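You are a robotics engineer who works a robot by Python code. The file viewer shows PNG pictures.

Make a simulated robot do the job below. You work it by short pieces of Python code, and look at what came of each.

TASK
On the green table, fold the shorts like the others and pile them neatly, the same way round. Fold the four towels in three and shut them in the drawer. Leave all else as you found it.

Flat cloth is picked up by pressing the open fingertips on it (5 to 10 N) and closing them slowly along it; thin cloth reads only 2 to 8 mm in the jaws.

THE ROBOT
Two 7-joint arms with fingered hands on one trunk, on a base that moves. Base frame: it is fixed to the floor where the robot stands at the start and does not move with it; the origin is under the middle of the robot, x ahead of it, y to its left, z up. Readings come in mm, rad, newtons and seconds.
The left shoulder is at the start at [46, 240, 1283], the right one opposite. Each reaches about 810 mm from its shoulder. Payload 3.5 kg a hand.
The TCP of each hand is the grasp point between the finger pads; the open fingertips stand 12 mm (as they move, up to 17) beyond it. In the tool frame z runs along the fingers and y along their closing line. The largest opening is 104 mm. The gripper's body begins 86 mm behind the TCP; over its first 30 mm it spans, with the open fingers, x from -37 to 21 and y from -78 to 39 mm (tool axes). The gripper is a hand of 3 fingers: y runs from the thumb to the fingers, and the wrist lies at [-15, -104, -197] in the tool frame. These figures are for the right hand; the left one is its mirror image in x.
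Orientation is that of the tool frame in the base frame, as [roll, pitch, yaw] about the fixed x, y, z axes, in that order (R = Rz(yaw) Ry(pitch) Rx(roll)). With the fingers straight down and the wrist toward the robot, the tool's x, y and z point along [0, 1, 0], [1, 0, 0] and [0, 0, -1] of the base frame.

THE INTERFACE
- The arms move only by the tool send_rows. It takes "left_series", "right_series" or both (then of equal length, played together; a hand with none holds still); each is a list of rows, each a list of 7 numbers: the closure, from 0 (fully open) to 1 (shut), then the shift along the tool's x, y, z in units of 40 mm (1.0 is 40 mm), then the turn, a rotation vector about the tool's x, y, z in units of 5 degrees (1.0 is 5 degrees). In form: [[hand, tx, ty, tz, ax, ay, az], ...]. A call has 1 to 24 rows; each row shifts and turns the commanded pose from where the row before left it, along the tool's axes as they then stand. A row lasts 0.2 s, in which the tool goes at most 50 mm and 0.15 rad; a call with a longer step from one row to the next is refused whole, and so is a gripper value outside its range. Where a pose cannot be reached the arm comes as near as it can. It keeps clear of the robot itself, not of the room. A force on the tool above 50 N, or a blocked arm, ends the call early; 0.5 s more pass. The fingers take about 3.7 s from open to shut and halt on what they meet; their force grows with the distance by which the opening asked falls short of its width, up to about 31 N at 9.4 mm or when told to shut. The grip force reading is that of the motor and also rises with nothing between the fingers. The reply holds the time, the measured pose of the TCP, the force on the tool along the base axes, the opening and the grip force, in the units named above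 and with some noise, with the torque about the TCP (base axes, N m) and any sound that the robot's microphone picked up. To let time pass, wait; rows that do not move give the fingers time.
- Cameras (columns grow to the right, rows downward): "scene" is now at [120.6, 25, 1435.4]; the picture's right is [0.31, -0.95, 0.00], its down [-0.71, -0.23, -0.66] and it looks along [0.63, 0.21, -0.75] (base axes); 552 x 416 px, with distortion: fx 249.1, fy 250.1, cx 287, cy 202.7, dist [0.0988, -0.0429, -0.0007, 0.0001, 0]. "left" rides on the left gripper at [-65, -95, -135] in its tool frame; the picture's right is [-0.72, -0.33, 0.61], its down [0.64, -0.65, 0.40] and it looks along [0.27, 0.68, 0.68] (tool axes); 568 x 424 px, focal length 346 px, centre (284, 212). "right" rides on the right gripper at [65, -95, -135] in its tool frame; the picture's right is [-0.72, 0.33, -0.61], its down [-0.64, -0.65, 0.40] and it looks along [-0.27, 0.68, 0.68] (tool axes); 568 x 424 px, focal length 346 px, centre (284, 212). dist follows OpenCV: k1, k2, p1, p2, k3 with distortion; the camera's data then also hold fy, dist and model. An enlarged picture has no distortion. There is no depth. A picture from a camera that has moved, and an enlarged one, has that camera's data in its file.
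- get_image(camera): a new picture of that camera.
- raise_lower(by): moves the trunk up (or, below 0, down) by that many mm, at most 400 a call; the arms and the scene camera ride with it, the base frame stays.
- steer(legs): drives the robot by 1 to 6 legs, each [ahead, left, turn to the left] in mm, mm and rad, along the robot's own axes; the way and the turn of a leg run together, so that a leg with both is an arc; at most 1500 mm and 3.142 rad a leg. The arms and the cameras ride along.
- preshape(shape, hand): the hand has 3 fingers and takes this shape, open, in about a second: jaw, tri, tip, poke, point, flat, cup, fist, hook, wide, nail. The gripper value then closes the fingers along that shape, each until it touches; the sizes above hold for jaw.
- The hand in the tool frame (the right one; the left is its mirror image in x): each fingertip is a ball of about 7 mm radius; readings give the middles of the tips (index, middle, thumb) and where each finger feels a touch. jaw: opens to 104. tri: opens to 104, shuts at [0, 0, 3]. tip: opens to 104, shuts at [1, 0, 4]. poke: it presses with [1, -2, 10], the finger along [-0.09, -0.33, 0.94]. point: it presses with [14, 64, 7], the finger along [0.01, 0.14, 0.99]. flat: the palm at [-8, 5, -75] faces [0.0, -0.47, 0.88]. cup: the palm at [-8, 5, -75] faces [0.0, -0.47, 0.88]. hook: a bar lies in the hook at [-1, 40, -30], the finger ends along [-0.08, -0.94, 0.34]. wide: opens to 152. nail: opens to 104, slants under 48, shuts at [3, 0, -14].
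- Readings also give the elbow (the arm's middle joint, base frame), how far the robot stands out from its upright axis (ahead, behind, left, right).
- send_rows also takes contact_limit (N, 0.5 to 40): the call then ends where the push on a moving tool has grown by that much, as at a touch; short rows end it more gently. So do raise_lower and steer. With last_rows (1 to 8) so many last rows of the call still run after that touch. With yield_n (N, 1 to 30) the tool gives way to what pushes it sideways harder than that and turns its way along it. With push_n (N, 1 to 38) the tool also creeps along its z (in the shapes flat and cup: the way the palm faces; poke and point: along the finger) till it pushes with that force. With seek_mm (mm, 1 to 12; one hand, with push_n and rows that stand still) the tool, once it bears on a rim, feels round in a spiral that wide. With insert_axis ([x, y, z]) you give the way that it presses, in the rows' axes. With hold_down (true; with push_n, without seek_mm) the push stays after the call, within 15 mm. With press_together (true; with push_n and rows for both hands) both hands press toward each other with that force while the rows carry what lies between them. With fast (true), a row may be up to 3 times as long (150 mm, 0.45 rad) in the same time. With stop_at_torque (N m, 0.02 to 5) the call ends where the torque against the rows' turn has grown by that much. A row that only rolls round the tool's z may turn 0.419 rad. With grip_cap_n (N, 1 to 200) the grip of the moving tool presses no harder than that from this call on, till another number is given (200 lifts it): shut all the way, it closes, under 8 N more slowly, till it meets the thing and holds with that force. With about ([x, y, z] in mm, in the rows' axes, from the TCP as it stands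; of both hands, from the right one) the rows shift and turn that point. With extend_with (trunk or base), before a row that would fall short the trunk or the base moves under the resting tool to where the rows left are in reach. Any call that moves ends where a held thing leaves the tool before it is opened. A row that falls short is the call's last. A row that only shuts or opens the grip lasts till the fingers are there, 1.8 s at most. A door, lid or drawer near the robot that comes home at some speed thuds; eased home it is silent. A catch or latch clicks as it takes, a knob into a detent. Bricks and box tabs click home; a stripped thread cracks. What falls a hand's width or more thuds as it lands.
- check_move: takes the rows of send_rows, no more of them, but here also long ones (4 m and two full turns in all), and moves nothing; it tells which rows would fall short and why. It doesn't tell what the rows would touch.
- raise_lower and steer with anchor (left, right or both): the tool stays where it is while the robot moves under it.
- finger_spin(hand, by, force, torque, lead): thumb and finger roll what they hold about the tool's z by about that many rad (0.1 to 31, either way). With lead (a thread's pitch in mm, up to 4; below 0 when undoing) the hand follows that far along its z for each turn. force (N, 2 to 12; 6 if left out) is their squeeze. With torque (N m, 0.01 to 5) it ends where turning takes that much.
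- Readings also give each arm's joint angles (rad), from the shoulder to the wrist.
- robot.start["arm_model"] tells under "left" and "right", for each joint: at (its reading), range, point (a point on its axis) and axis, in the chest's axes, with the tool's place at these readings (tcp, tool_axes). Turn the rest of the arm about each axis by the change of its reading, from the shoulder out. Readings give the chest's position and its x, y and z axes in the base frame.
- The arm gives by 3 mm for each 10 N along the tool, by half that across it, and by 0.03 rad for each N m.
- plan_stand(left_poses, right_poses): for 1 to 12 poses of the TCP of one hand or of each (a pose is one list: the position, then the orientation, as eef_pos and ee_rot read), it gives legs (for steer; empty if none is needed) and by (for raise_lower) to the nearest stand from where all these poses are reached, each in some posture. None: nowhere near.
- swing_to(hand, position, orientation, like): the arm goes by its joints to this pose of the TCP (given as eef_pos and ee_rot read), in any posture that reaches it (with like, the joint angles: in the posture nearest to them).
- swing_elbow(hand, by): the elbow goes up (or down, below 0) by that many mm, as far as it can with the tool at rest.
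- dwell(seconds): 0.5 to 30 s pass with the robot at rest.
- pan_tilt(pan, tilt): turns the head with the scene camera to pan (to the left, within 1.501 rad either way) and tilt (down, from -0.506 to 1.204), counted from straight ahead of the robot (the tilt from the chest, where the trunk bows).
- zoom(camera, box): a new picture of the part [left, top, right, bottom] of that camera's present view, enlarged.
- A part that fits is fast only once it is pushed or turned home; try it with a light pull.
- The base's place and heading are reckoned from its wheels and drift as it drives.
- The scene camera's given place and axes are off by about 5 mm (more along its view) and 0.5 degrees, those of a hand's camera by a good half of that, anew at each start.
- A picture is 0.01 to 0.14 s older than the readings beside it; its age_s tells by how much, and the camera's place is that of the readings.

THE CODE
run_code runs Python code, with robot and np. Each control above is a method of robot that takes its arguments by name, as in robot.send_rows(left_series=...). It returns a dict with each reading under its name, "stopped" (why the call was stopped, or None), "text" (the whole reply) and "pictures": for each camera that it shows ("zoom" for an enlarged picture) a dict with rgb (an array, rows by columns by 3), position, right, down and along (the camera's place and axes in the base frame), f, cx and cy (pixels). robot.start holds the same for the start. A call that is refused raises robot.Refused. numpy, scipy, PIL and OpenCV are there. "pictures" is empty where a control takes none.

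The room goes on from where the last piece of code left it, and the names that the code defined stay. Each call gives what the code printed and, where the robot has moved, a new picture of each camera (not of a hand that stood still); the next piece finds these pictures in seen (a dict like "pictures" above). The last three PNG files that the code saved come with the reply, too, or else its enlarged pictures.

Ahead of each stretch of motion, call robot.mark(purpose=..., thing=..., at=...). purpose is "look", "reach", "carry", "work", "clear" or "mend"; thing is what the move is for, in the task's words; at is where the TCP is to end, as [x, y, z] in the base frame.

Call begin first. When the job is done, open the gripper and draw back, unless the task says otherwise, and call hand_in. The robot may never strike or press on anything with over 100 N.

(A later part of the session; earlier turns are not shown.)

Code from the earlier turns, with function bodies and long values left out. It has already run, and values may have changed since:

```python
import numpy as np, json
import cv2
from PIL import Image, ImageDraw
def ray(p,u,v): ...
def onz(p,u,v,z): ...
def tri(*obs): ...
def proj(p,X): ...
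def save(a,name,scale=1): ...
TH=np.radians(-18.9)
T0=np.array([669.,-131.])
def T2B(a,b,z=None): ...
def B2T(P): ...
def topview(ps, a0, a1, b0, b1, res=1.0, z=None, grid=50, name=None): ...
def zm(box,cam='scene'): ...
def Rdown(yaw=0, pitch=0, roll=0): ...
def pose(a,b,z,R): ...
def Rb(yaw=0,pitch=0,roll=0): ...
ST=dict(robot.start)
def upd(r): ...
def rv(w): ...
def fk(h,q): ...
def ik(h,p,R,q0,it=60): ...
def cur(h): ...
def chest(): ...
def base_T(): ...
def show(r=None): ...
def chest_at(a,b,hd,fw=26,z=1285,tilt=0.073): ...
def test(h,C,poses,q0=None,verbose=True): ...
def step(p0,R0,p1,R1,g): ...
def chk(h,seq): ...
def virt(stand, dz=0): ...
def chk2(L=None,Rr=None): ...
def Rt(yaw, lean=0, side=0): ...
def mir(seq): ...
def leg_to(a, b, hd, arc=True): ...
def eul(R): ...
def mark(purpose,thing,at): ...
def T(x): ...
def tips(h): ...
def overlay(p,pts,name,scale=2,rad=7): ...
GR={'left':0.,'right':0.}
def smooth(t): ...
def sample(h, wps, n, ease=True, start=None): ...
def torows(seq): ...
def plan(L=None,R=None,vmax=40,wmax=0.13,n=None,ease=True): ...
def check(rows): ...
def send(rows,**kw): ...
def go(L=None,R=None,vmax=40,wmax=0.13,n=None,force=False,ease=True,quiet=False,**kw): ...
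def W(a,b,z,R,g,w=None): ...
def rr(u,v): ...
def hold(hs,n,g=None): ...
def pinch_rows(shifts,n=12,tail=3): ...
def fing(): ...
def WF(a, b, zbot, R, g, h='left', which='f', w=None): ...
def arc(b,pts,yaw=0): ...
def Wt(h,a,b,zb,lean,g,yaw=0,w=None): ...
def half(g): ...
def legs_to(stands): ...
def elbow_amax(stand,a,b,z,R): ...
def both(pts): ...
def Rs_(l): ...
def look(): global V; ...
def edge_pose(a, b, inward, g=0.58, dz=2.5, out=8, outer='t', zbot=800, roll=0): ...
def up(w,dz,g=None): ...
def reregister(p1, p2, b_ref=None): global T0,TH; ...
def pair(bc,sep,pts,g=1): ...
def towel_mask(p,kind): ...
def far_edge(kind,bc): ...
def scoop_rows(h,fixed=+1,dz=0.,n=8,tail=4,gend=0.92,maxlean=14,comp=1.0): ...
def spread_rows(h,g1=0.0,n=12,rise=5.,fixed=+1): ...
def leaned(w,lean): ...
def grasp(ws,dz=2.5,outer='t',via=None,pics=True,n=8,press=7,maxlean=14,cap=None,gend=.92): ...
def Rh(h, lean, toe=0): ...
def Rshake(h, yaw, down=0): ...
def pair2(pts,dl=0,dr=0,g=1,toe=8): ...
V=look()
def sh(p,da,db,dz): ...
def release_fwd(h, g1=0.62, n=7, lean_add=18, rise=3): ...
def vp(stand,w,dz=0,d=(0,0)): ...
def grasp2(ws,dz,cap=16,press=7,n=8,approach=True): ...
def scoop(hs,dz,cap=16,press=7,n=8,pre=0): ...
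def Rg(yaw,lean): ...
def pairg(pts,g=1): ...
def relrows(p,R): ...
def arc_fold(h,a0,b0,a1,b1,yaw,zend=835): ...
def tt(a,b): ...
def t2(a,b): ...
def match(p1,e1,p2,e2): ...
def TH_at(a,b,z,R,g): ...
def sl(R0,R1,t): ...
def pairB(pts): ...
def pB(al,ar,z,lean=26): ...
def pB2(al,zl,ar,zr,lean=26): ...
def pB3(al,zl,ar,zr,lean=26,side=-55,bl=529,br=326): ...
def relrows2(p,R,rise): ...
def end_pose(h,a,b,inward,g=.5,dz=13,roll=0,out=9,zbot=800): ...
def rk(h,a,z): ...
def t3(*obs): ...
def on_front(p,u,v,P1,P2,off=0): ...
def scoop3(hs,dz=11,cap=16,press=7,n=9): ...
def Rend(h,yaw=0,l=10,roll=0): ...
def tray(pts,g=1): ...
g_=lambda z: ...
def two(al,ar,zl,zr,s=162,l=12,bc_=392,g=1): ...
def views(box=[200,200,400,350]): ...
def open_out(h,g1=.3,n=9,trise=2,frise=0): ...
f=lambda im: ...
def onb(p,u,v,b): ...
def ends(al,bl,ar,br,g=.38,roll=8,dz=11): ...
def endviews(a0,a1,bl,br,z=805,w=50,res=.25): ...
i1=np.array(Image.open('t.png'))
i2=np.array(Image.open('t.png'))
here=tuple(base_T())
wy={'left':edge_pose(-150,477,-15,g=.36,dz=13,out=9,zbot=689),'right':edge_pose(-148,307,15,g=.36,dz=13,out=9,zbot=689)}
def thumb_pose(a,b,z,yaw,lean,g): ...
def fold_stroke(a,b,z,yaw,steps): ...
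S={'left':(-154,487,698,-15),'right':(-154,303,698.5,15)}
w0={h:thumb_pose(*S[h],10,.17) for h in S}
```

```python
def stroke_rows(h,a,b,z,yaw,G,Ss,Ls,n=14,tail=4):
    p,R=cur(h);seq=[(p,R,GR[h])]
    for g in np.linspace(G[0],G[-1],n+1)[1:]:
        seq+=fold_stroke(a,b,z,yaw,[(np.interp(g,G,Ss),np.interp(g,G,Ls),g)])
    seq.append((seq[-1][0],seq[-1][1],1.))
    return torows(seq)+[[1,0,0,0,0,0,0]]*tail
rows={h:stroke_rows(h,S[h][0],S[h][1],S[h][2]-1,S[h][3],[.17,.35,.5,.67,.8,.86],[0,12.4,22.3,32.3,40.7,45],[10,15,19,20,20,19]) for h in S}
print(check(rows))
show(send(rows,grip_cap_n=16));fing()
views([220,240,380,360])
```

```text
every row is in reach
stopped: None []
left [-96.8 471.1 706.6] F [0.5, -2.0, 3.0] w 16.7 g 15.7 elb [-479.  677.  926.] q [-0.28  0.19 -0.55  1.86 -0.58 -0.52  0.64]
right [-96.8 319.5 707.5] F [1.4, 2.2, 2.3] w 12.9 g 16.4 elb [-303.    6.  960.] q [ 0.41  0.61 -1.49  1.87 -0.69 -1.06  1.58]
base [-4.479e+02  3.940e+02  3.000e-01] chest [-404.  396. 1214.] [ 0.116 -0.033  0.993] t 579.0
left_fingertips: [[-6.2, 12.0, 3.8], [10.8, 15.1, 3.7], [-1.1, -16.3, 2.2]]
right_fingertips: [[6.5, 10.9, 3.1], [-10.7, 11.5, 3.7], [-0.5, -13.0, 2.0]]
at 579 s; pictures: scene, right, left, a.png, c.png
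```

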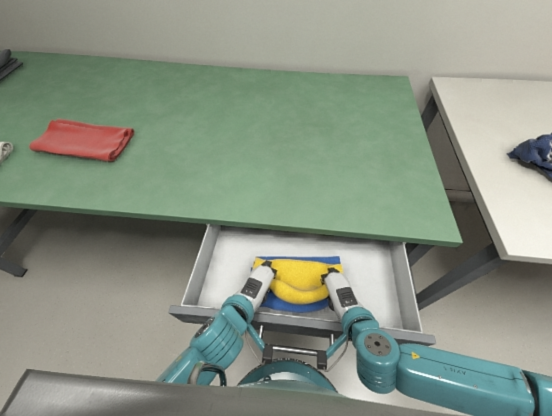

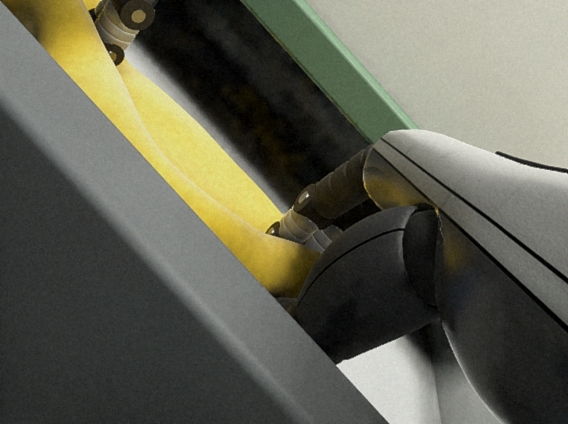

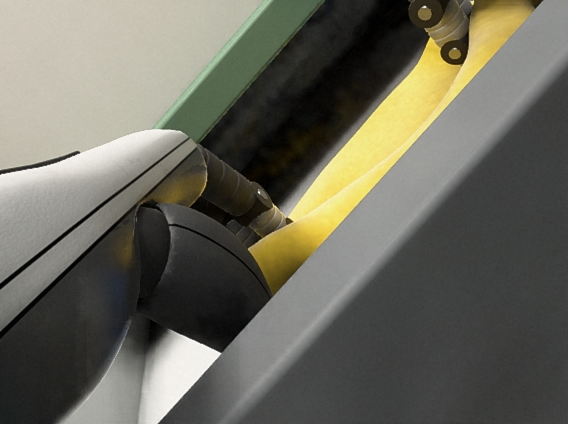

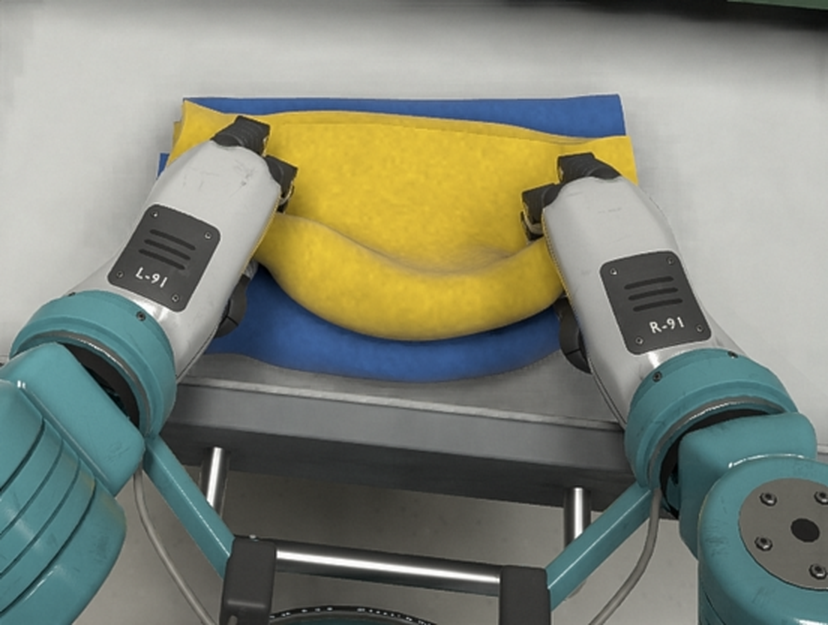

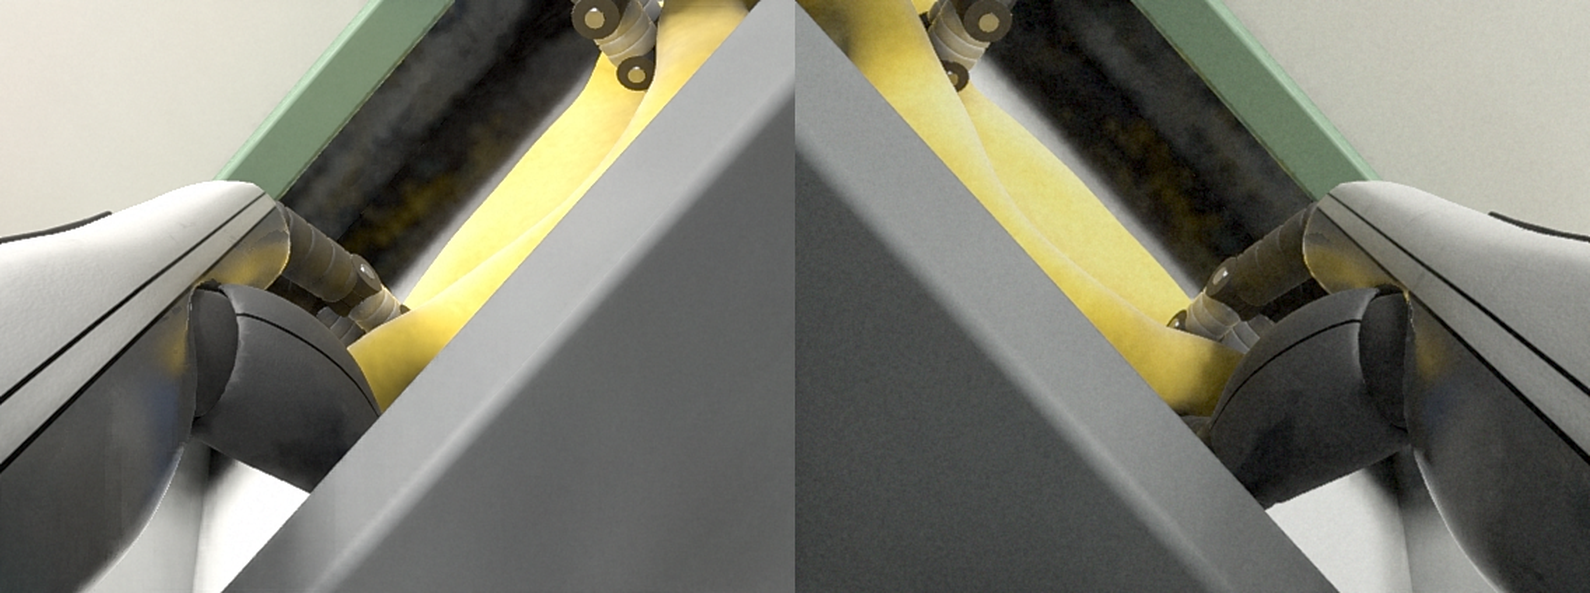

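```python
def pair(a,b,z,s,yaw,lean,rot=0,g=1,dz=0):
    u=np.array([-np.sin(np.radians(rot)),np.cos(np.radians(rot))])*s/2
    return W(a+u[0],b+u[1],z+dz,Rg(rot-yaw,lean),g),W(a-u[0],b-u[1],z-dz,Rg(rot+yaw,lean),g)
def gop(pts,**kw): return go([p[0] for p in pts],[p[1] for p in pts],**kw)
gop([pair(-97,395,722,154,14,19),pair(-97,395,742,160,11,18)],vmax=8)
views([220,240,380,360])
```

```text
stopped: None []
left [-98.3 472.8 740.5] F [-1.3, -7.6, -1.1] w 12.5 g 15.6 elb [-478.  680.  926.] q [-0.27  0.2  -0.59  2.   -0.58 -0.73  0.66]
right [-97.7 316.4 740.5] F [2.3, 7.8, -1.4] w 8.7 g 16.2 elb [-303.    3.  962.] q [ 0.41  0.62 -1.45  2.01 -0.6  -1.2   1.49]
base [-4.479e+02  3.940e+02  3.000e-01] chest [-404.  396. 1214.] [ 0.117 -0.033  0.993] t 580.7
at 581 s; pictures: scene, right, left, a.png, c.png
```

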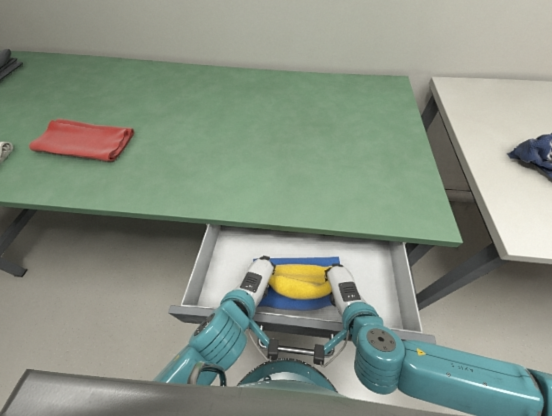

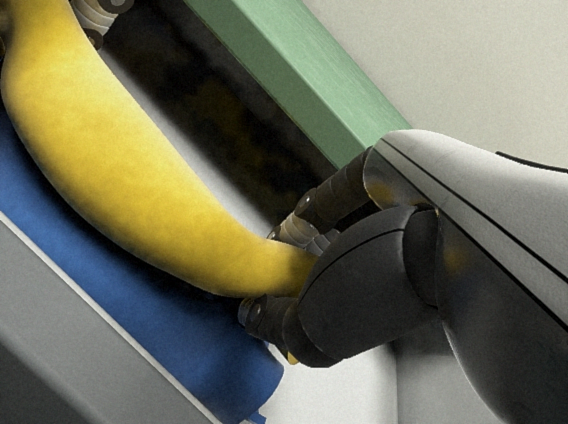

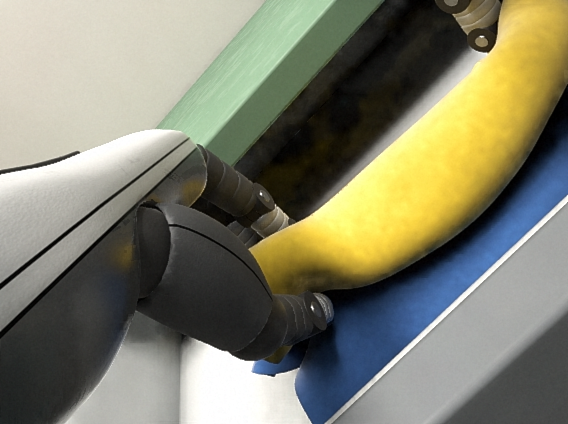

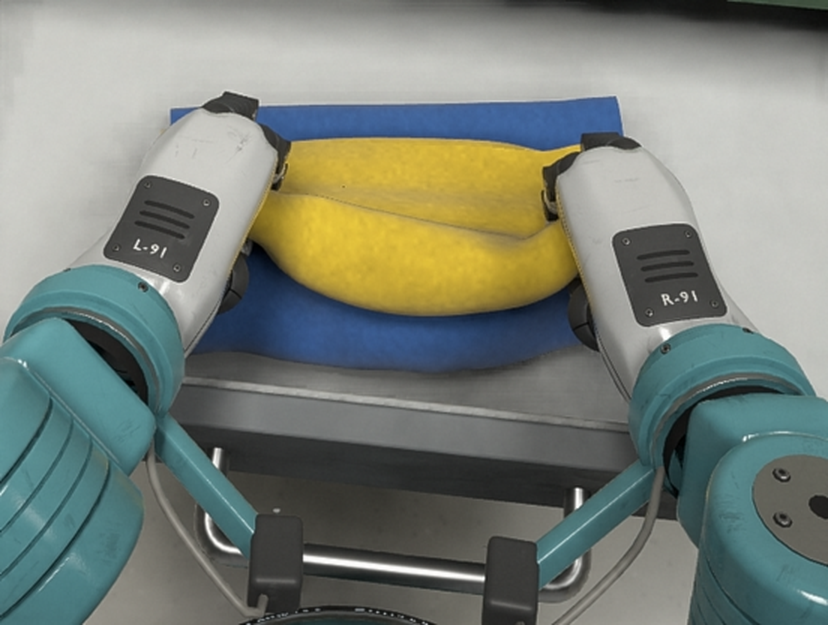

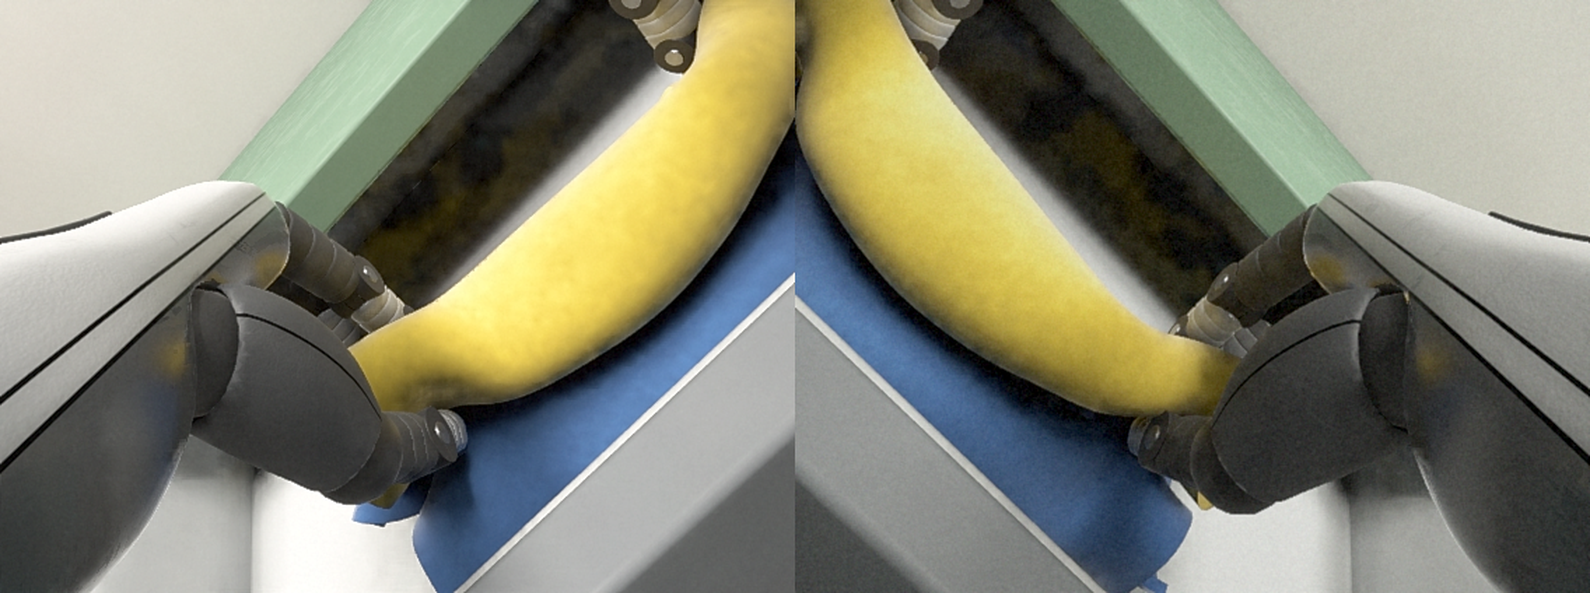

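```python
mark('mend','blue towel',T2B(-99,319,740))
gop([pair(-99,395,740,152,12,19,g=1)],n=3,quiet=True)
show(send(hold(['left','right'],5,g=.78)));fing()
views([220,240,380,360])
```

```text
stopped: None []
left [-99.  471.6 739.4] F [0.4, 0.2, 0.5] w 21.3 g 1.9 elb [-481.  680.  927.] q [-0.28  0.2  -0.59  1.99 -0.61 -0.69  0.67]
right [-99.5 318.2 739.9] F [0.0, 0.7, -0.7] w 23.2 g 0.0 elb [-305.    3.  961.] q [ 0.4   0.62 -1.46  2.   -0.64 -1.2   1.49]
base [-4.479e+02  3.940e+02  3.000e-01] chest [-404.  396. 1214.] [ 0.116 -0.033  0.993] t 584.6
left_fingertips: [[-6.2, 17.4, 2.6], [11.1, 18.9, 4.5], [0.4, -15.6, 1.6]]
right_fingertips: [[6.3, 18.4, 4.4], [-10.7, 19.2, 3.3], [0.3, -18.9, 3.1]]
at 585 s; pictures: scene, right, left, a.png, c.png
```

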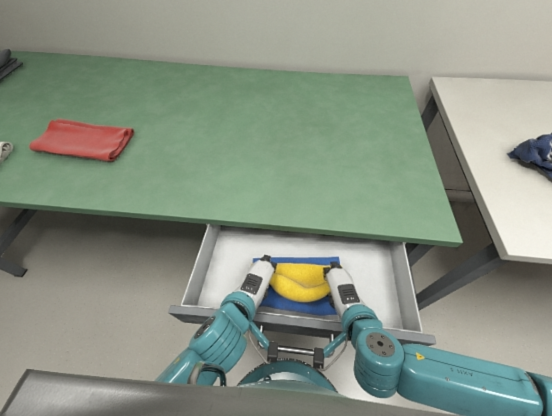

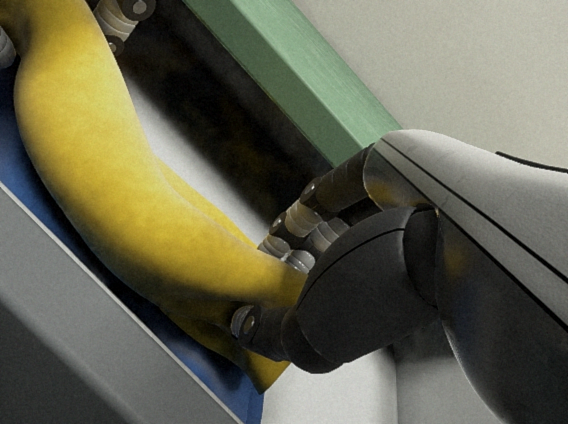

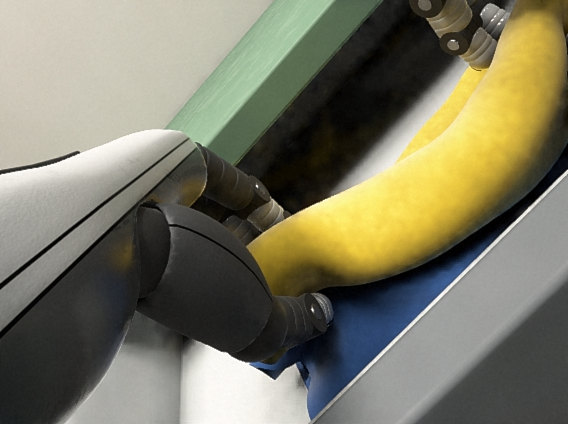

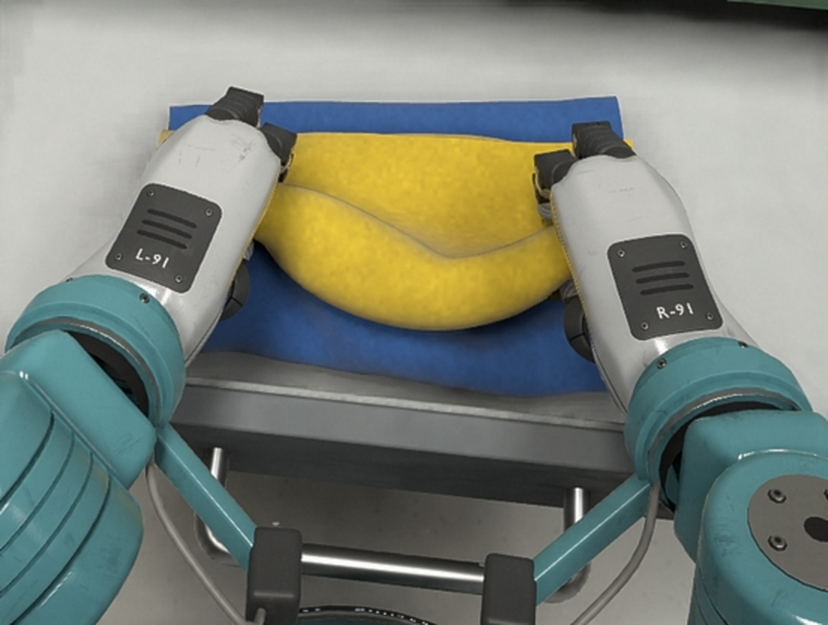

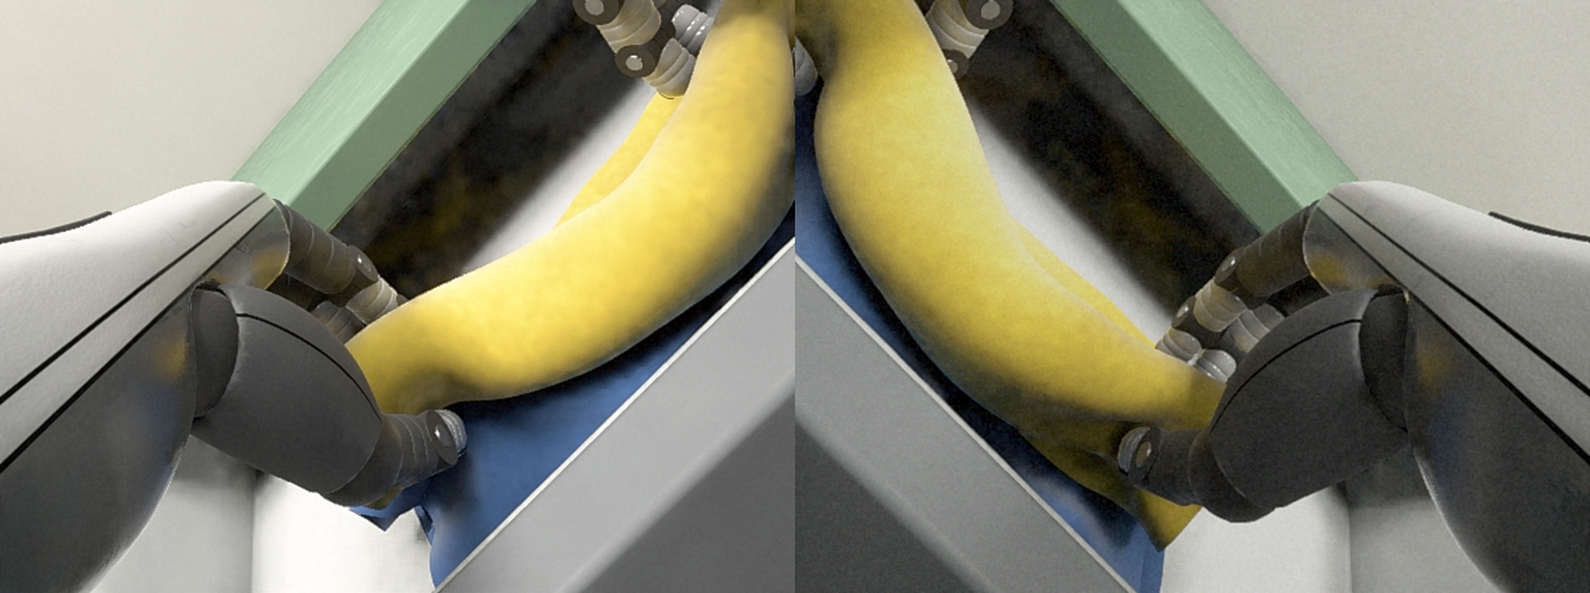

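```python
show(send({'left':[[.72,0,0,0,0,0,0]]*6,'right':[[1,0,0,0,0,0,0]]*6},grip_cap_n=16));fing()
views([220,240,380,360])
```

```text
stopped: None []
left [-99.1 471.6 739.4] F [0.4, -0.1, 0.1] w 30.0 g 0.1 elb [-481.  680.  927.] q [-0.28  0.2  -0.59  1.99 -0.61 -0.7   0.67]
right [-99.6 318.2 739.9] F [0.1, 0.5, -0.4] w 0.0 g 16.1 elb [-305.    3.  961.] q [ 0.4   0.62 -1.46  2.   -0.64 -1.2   1.49]
base [-4.479e+02  3.940e+02  3.000e-01] chest [-404.  396. 1214.] [ 0.116 -0.033  0.993] t 587.2
left_fingertips: [[-6.2, 21.8, 5.0], [11.7, 21.7, 4.0], [1.0, -21.9, 3.5]]
right_fingertips: [[7.6, 9.6, 5.5], [-11.1, 10.0, 4.9], [0.4, -10.4, 4.7]]
at 587 s; pictures: scene, right, left, a.png, c.png
```

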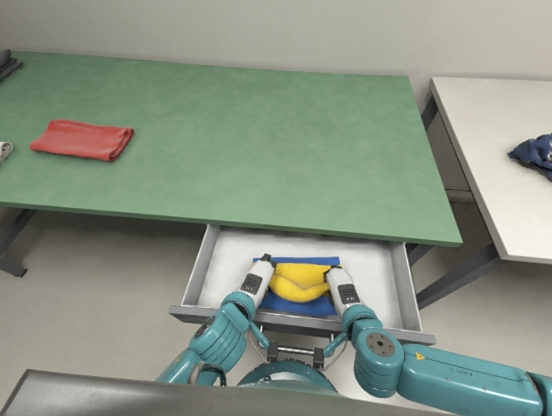

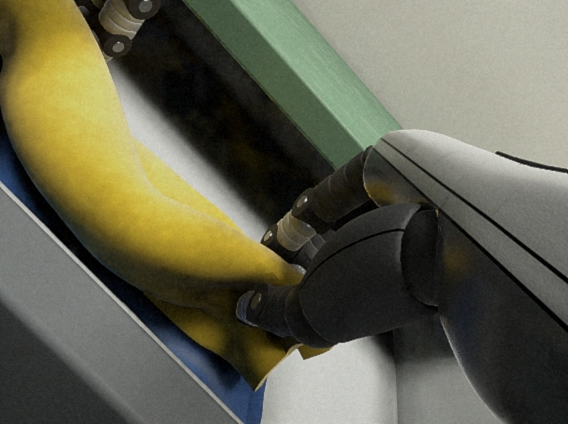

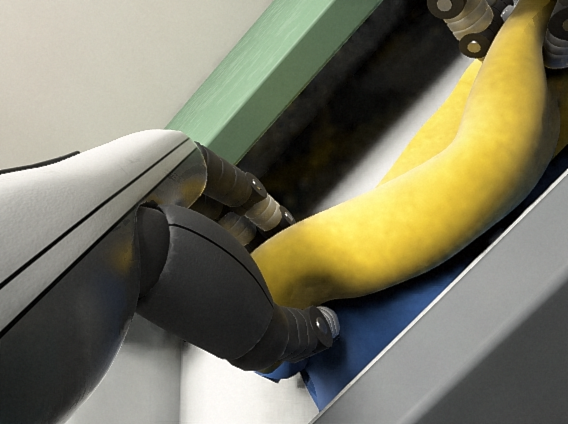

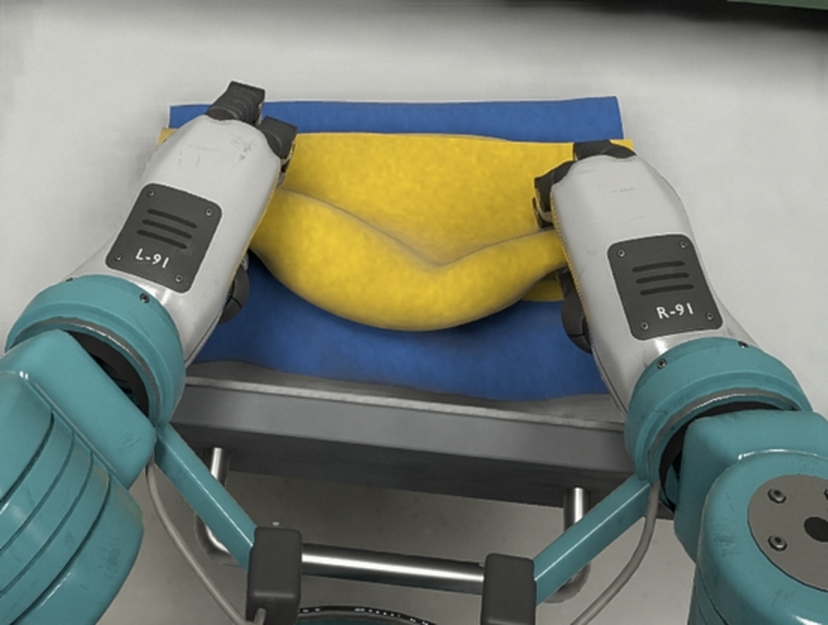

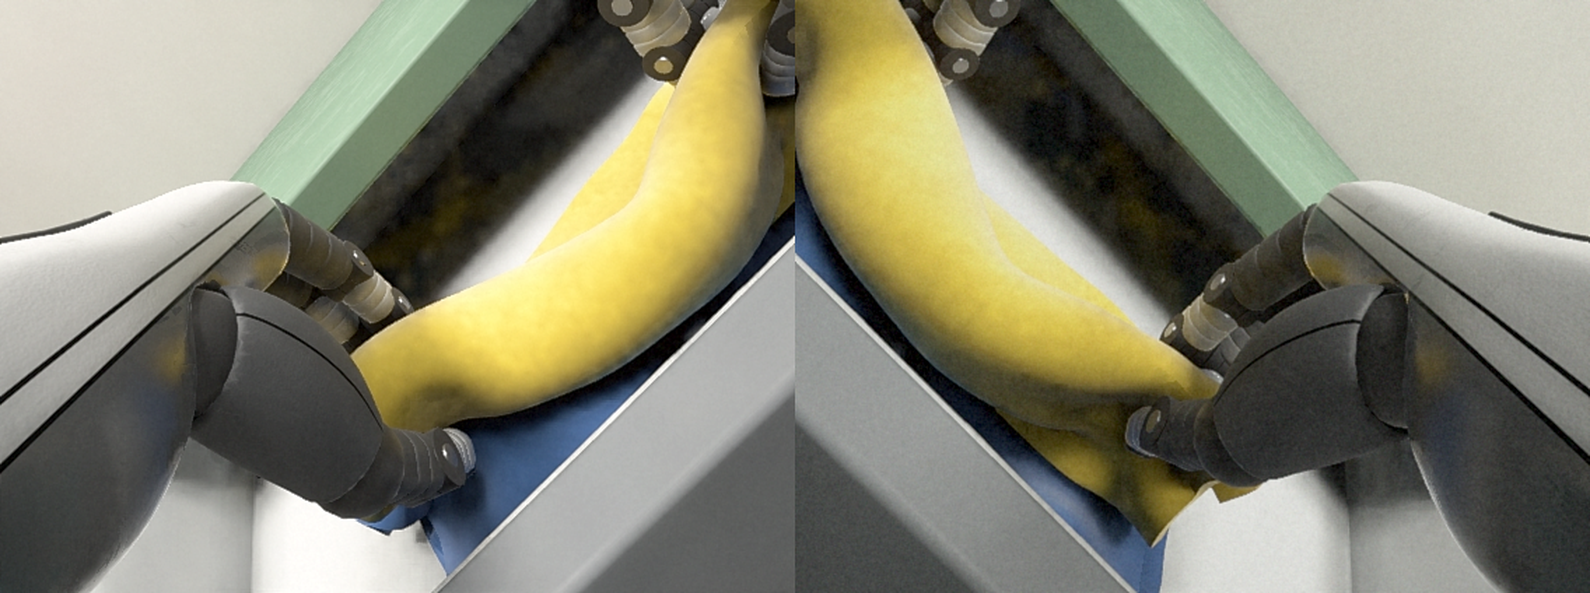

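```python
za=zm([140,220,380,424],'right');zb=zm([200,220,440,424],'left')
f2=lambda im:np.clip(255*(im/255.)**.55,0,255)
save(f2(za['rgb']),'a.png',1.7);save(f2(zb['rgb']),'b.png',1.7)
save(np.hstack([f2(zm([0,0,160,160],'right')['rgb']),f2(zm([408,0,568,160],'left')['rgb'])]),'c.png',1.3)
```

```text
at 587 s; pictures: a.png, b.png, c.png
```

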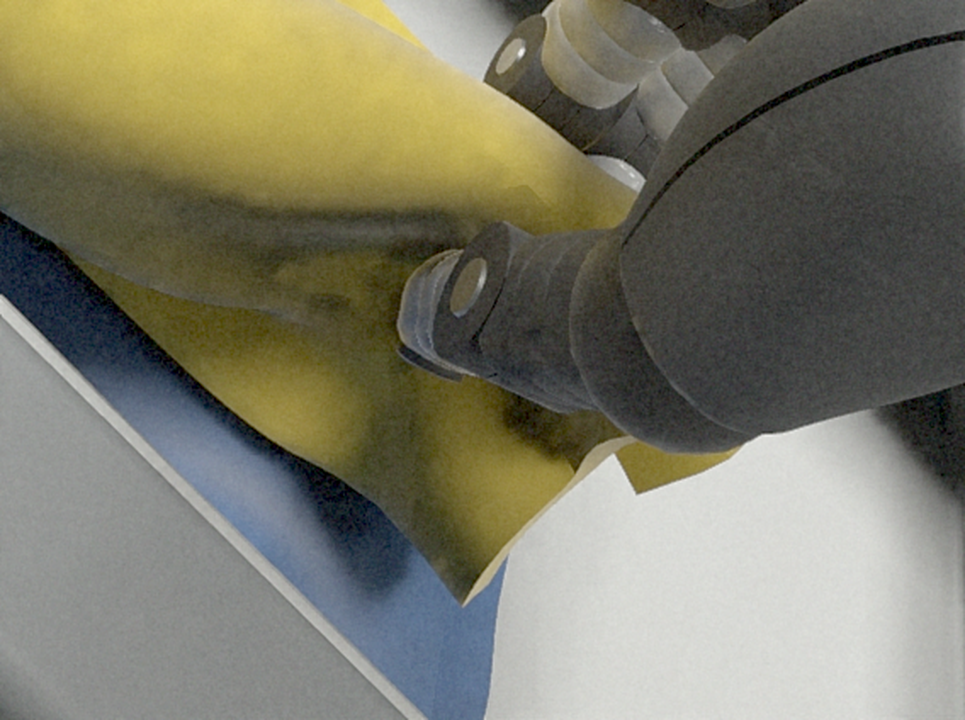

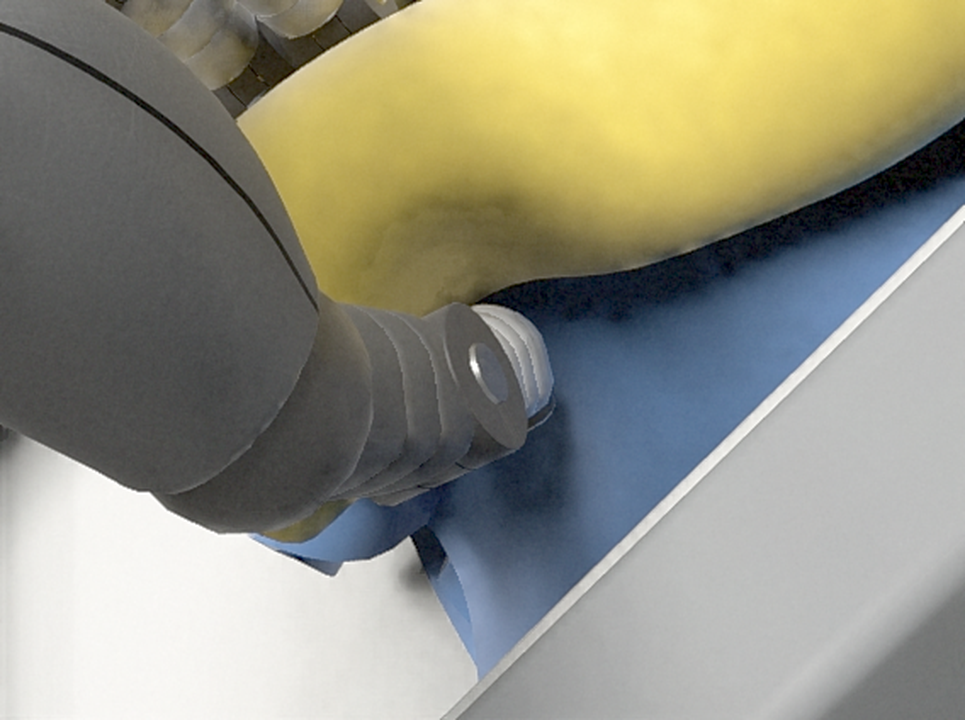

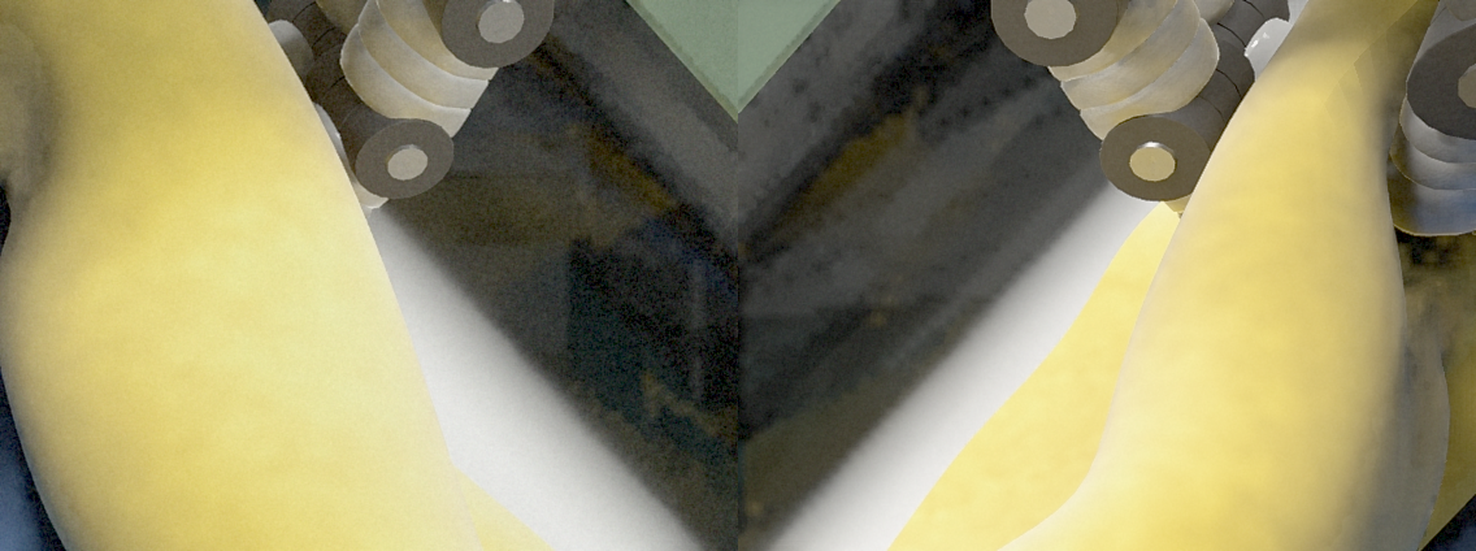

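```python
mark('mend','yellow towel',T2B(-102,472,748))
go([W(-101,472,747,Rg(-12,12),.15)],[W(-106,316,752,Rg(12,17),1)],n=11,ease=False)
views([220,240,380,360])
```

```text
stopped: None []
left [-100.3  474.3  747.9] F [0.2, 0.2, -0.1] w 88.5 g 0.0 elb [-462.  687.  923.] q [-0.22  0.22 -0.61  2.06 -0.44 -0.89  0.57]
right [-104.6  315.   751.4] F [0.2, 0.9, -0.5] w 0.0 g 16.0 elb [-304.   -2.  965.] q [ 0.41  0.64 -1.44  2.07 -0.58 -1.23  1.45]
base [-4.479e+02  3.940e+02  3.000e-01] chest [-404.  396. 1214.] [ 0.116 -0.033  0.993] t 589.9
at 590 s; pictures: scene, right, left, a.png, c.png
```

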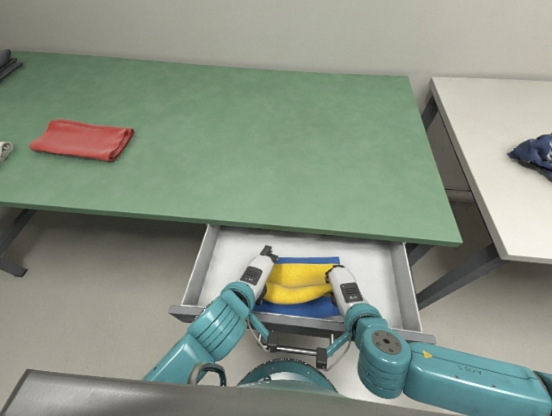

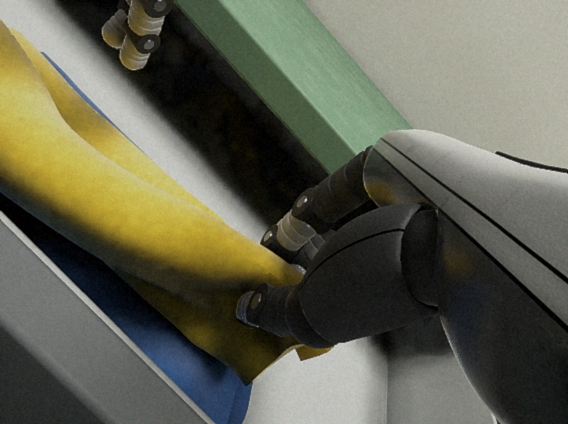

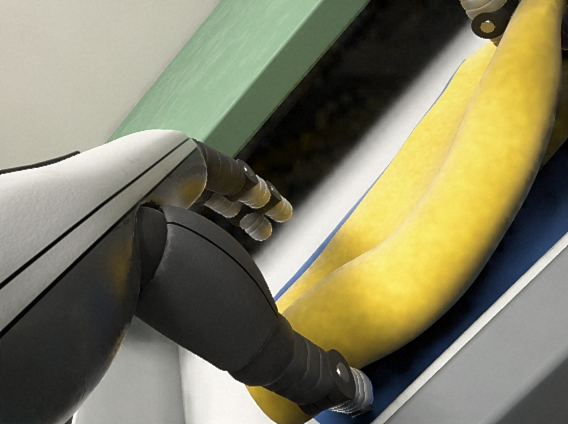

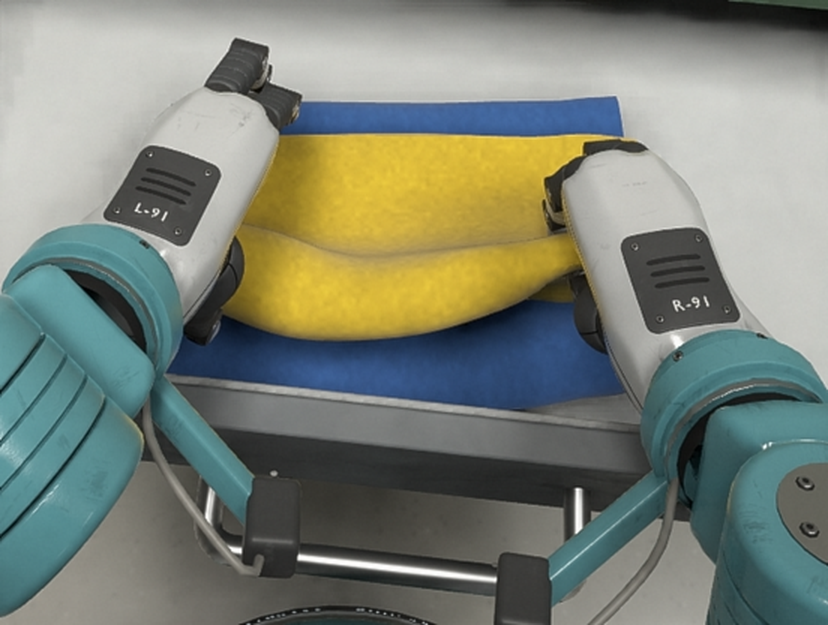

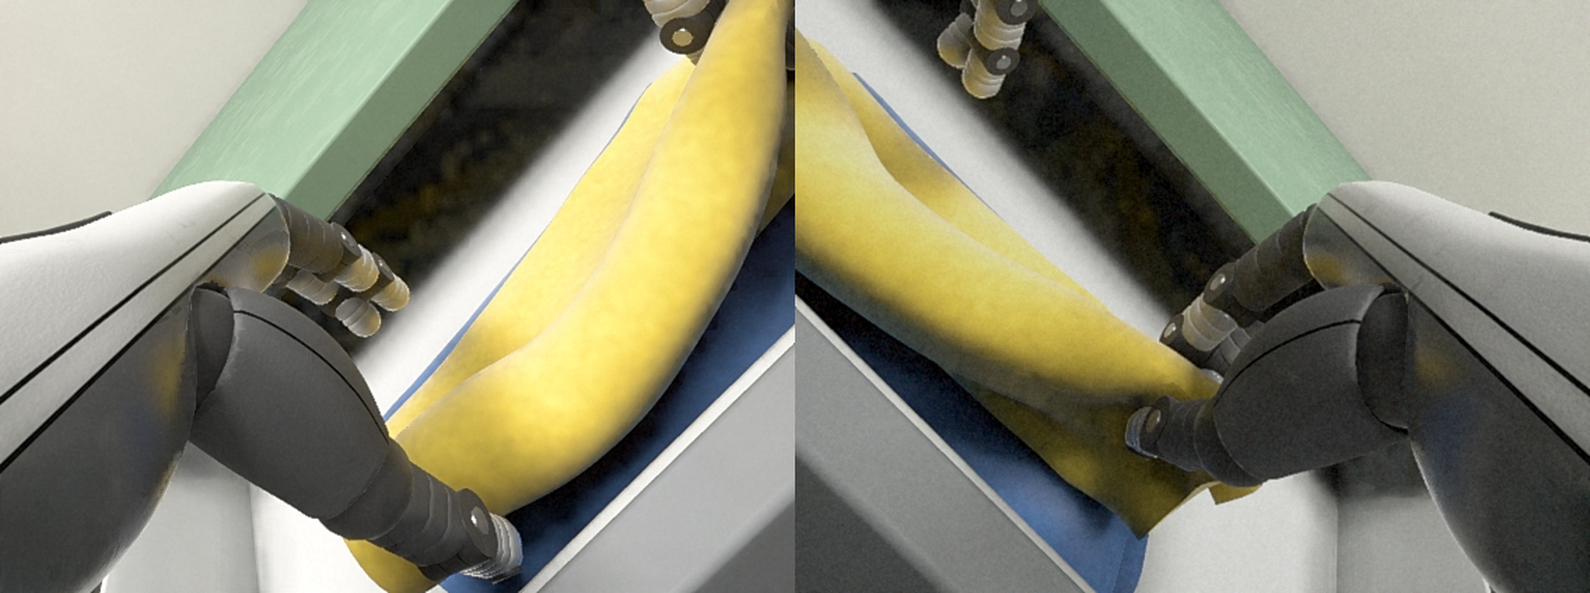

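```python
def section(pic,b,a0=-200,a1=20,z0=660,z1=800,res=.4,name=None):
    aa=np.arange(a0,a1,res);zz=np.arange(z1,z0,-res);A,Z=np.meshgrid(aa,zz)
    c,s=np.cos(TH),np.sin(TH);X=np.stack([T0[0]+A*c-b*s,T0[1]+A*s+b*c,Z],-1).reshape(-1,3)
    uv=proj(pic,X).reshape(len(zz),len(aa),2).astype(np.float32)
    im=Image.fromarray(cv2.remap(np.ascontiguousarray(pic['rgb']),uv[...,0],uv[...,1],cv2.INTER_CUBIC));d=ImageDraw.Draw(im,'RGBA')
    for a in range(int(np.ceil(a0/20)*20),a1,20): x=(a-a0)/res;d.line([(x,0),(x,len(zz))],fill=(0,255,255,70));d.text((x+2,2),str(a),fill=(255,0,0,255))
    for z in range(int(np.ceil(z0/20)*20),z1,20): y=(z1-z)/res;d.line([(0,y),(len(aa),y)],fill=(0,255,255,70));d.text((2,y-11),str(z),fill=(255,0,0,255))
    return np.array(im)
zs=zm([220,240,380,360])
save(np.vstack([np.hstack([section(p,b) for p in(zs,V['left'],V['right'])]) for b in(455,390,335)]),'b.png')
```

```text
at 590 s; pictures: b.png
```

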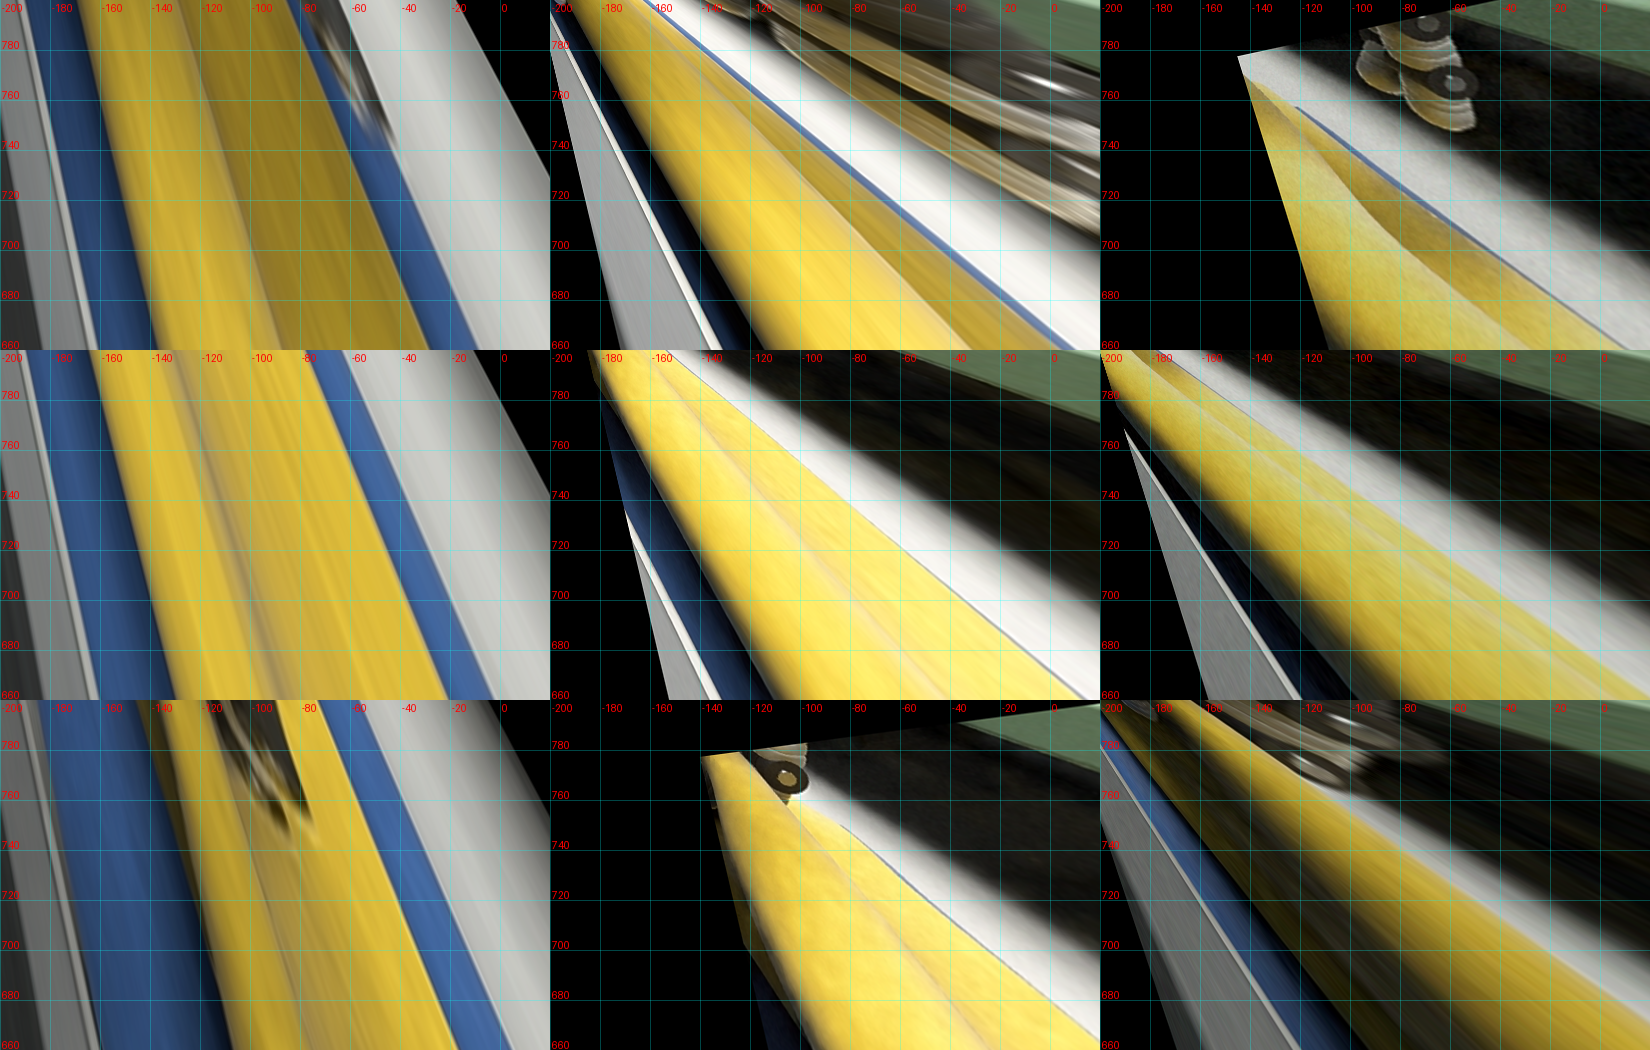

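```python
go([W(-118,476,741,Rg(-12,7),.56)],None,n=8,ease=False,quiet=True)
show(send({'left':[[g,0,0,0,0,0,0] for g in(.63,.7,.77,.84,.9,1,1,1,1)]},grip_cap_n=16))
gop([(W(-120,475,757,Rg(-12,8),1),W(-112,316,757,Rg(12,13),1)),(W(-122,474,768,Rg(-12,8),1),W(-120,317,763,Rg(12,9),1))],vmax=7)
views([220,240,380,360])
```

```text
stopped: None []
left [-117.2  476.6  740.6] F [0.4, -0.8, 0.2] w 14.4 g 16.4 elb [-462.  687.  923.] q [-0.22  0.22 -0.62  2.08 -0.38 -0.99  0.53]
right [-104.5  314.9  751.2] F [0.2, 0.8, -0.7] w 0.0 g 16.1 elb [-304.   -2.  965.] q [ 0.41  0.64 -1.44  2.07 -0.58 -1.23  1.45]
base [-4.479e+02  3.940e+02  3.000e-01] chest [-404.  396. 1214.] [ 0.117 -0.033  0.993] t 594.8
stopped: None []
left [-122.6  474.2  767.4] F [-0.4, -0.2, -0.2] w 12.2 g 16.5 elb [-468.  686.  924.] q [-0.23  0.22 -0.63  2.18 -0.39 -1.06  0.5 ]
right [-120.4  316.9  763.4] F [-0.1, -0.5, -0.8] w 0.0 g 16.0 elb [-296.   -1.  967.] q [ 0.44  0.64 -1.41  2.16 -0.37 -1.33  1.33]
base [-4.479e+02  3.940e+02  3.000e-01] chest [-404.  396. 1214.] [ 0.117 -0.033  0.993] t 596.3
at 596 s; pictures: scene, right, left, a.png, c.png
```

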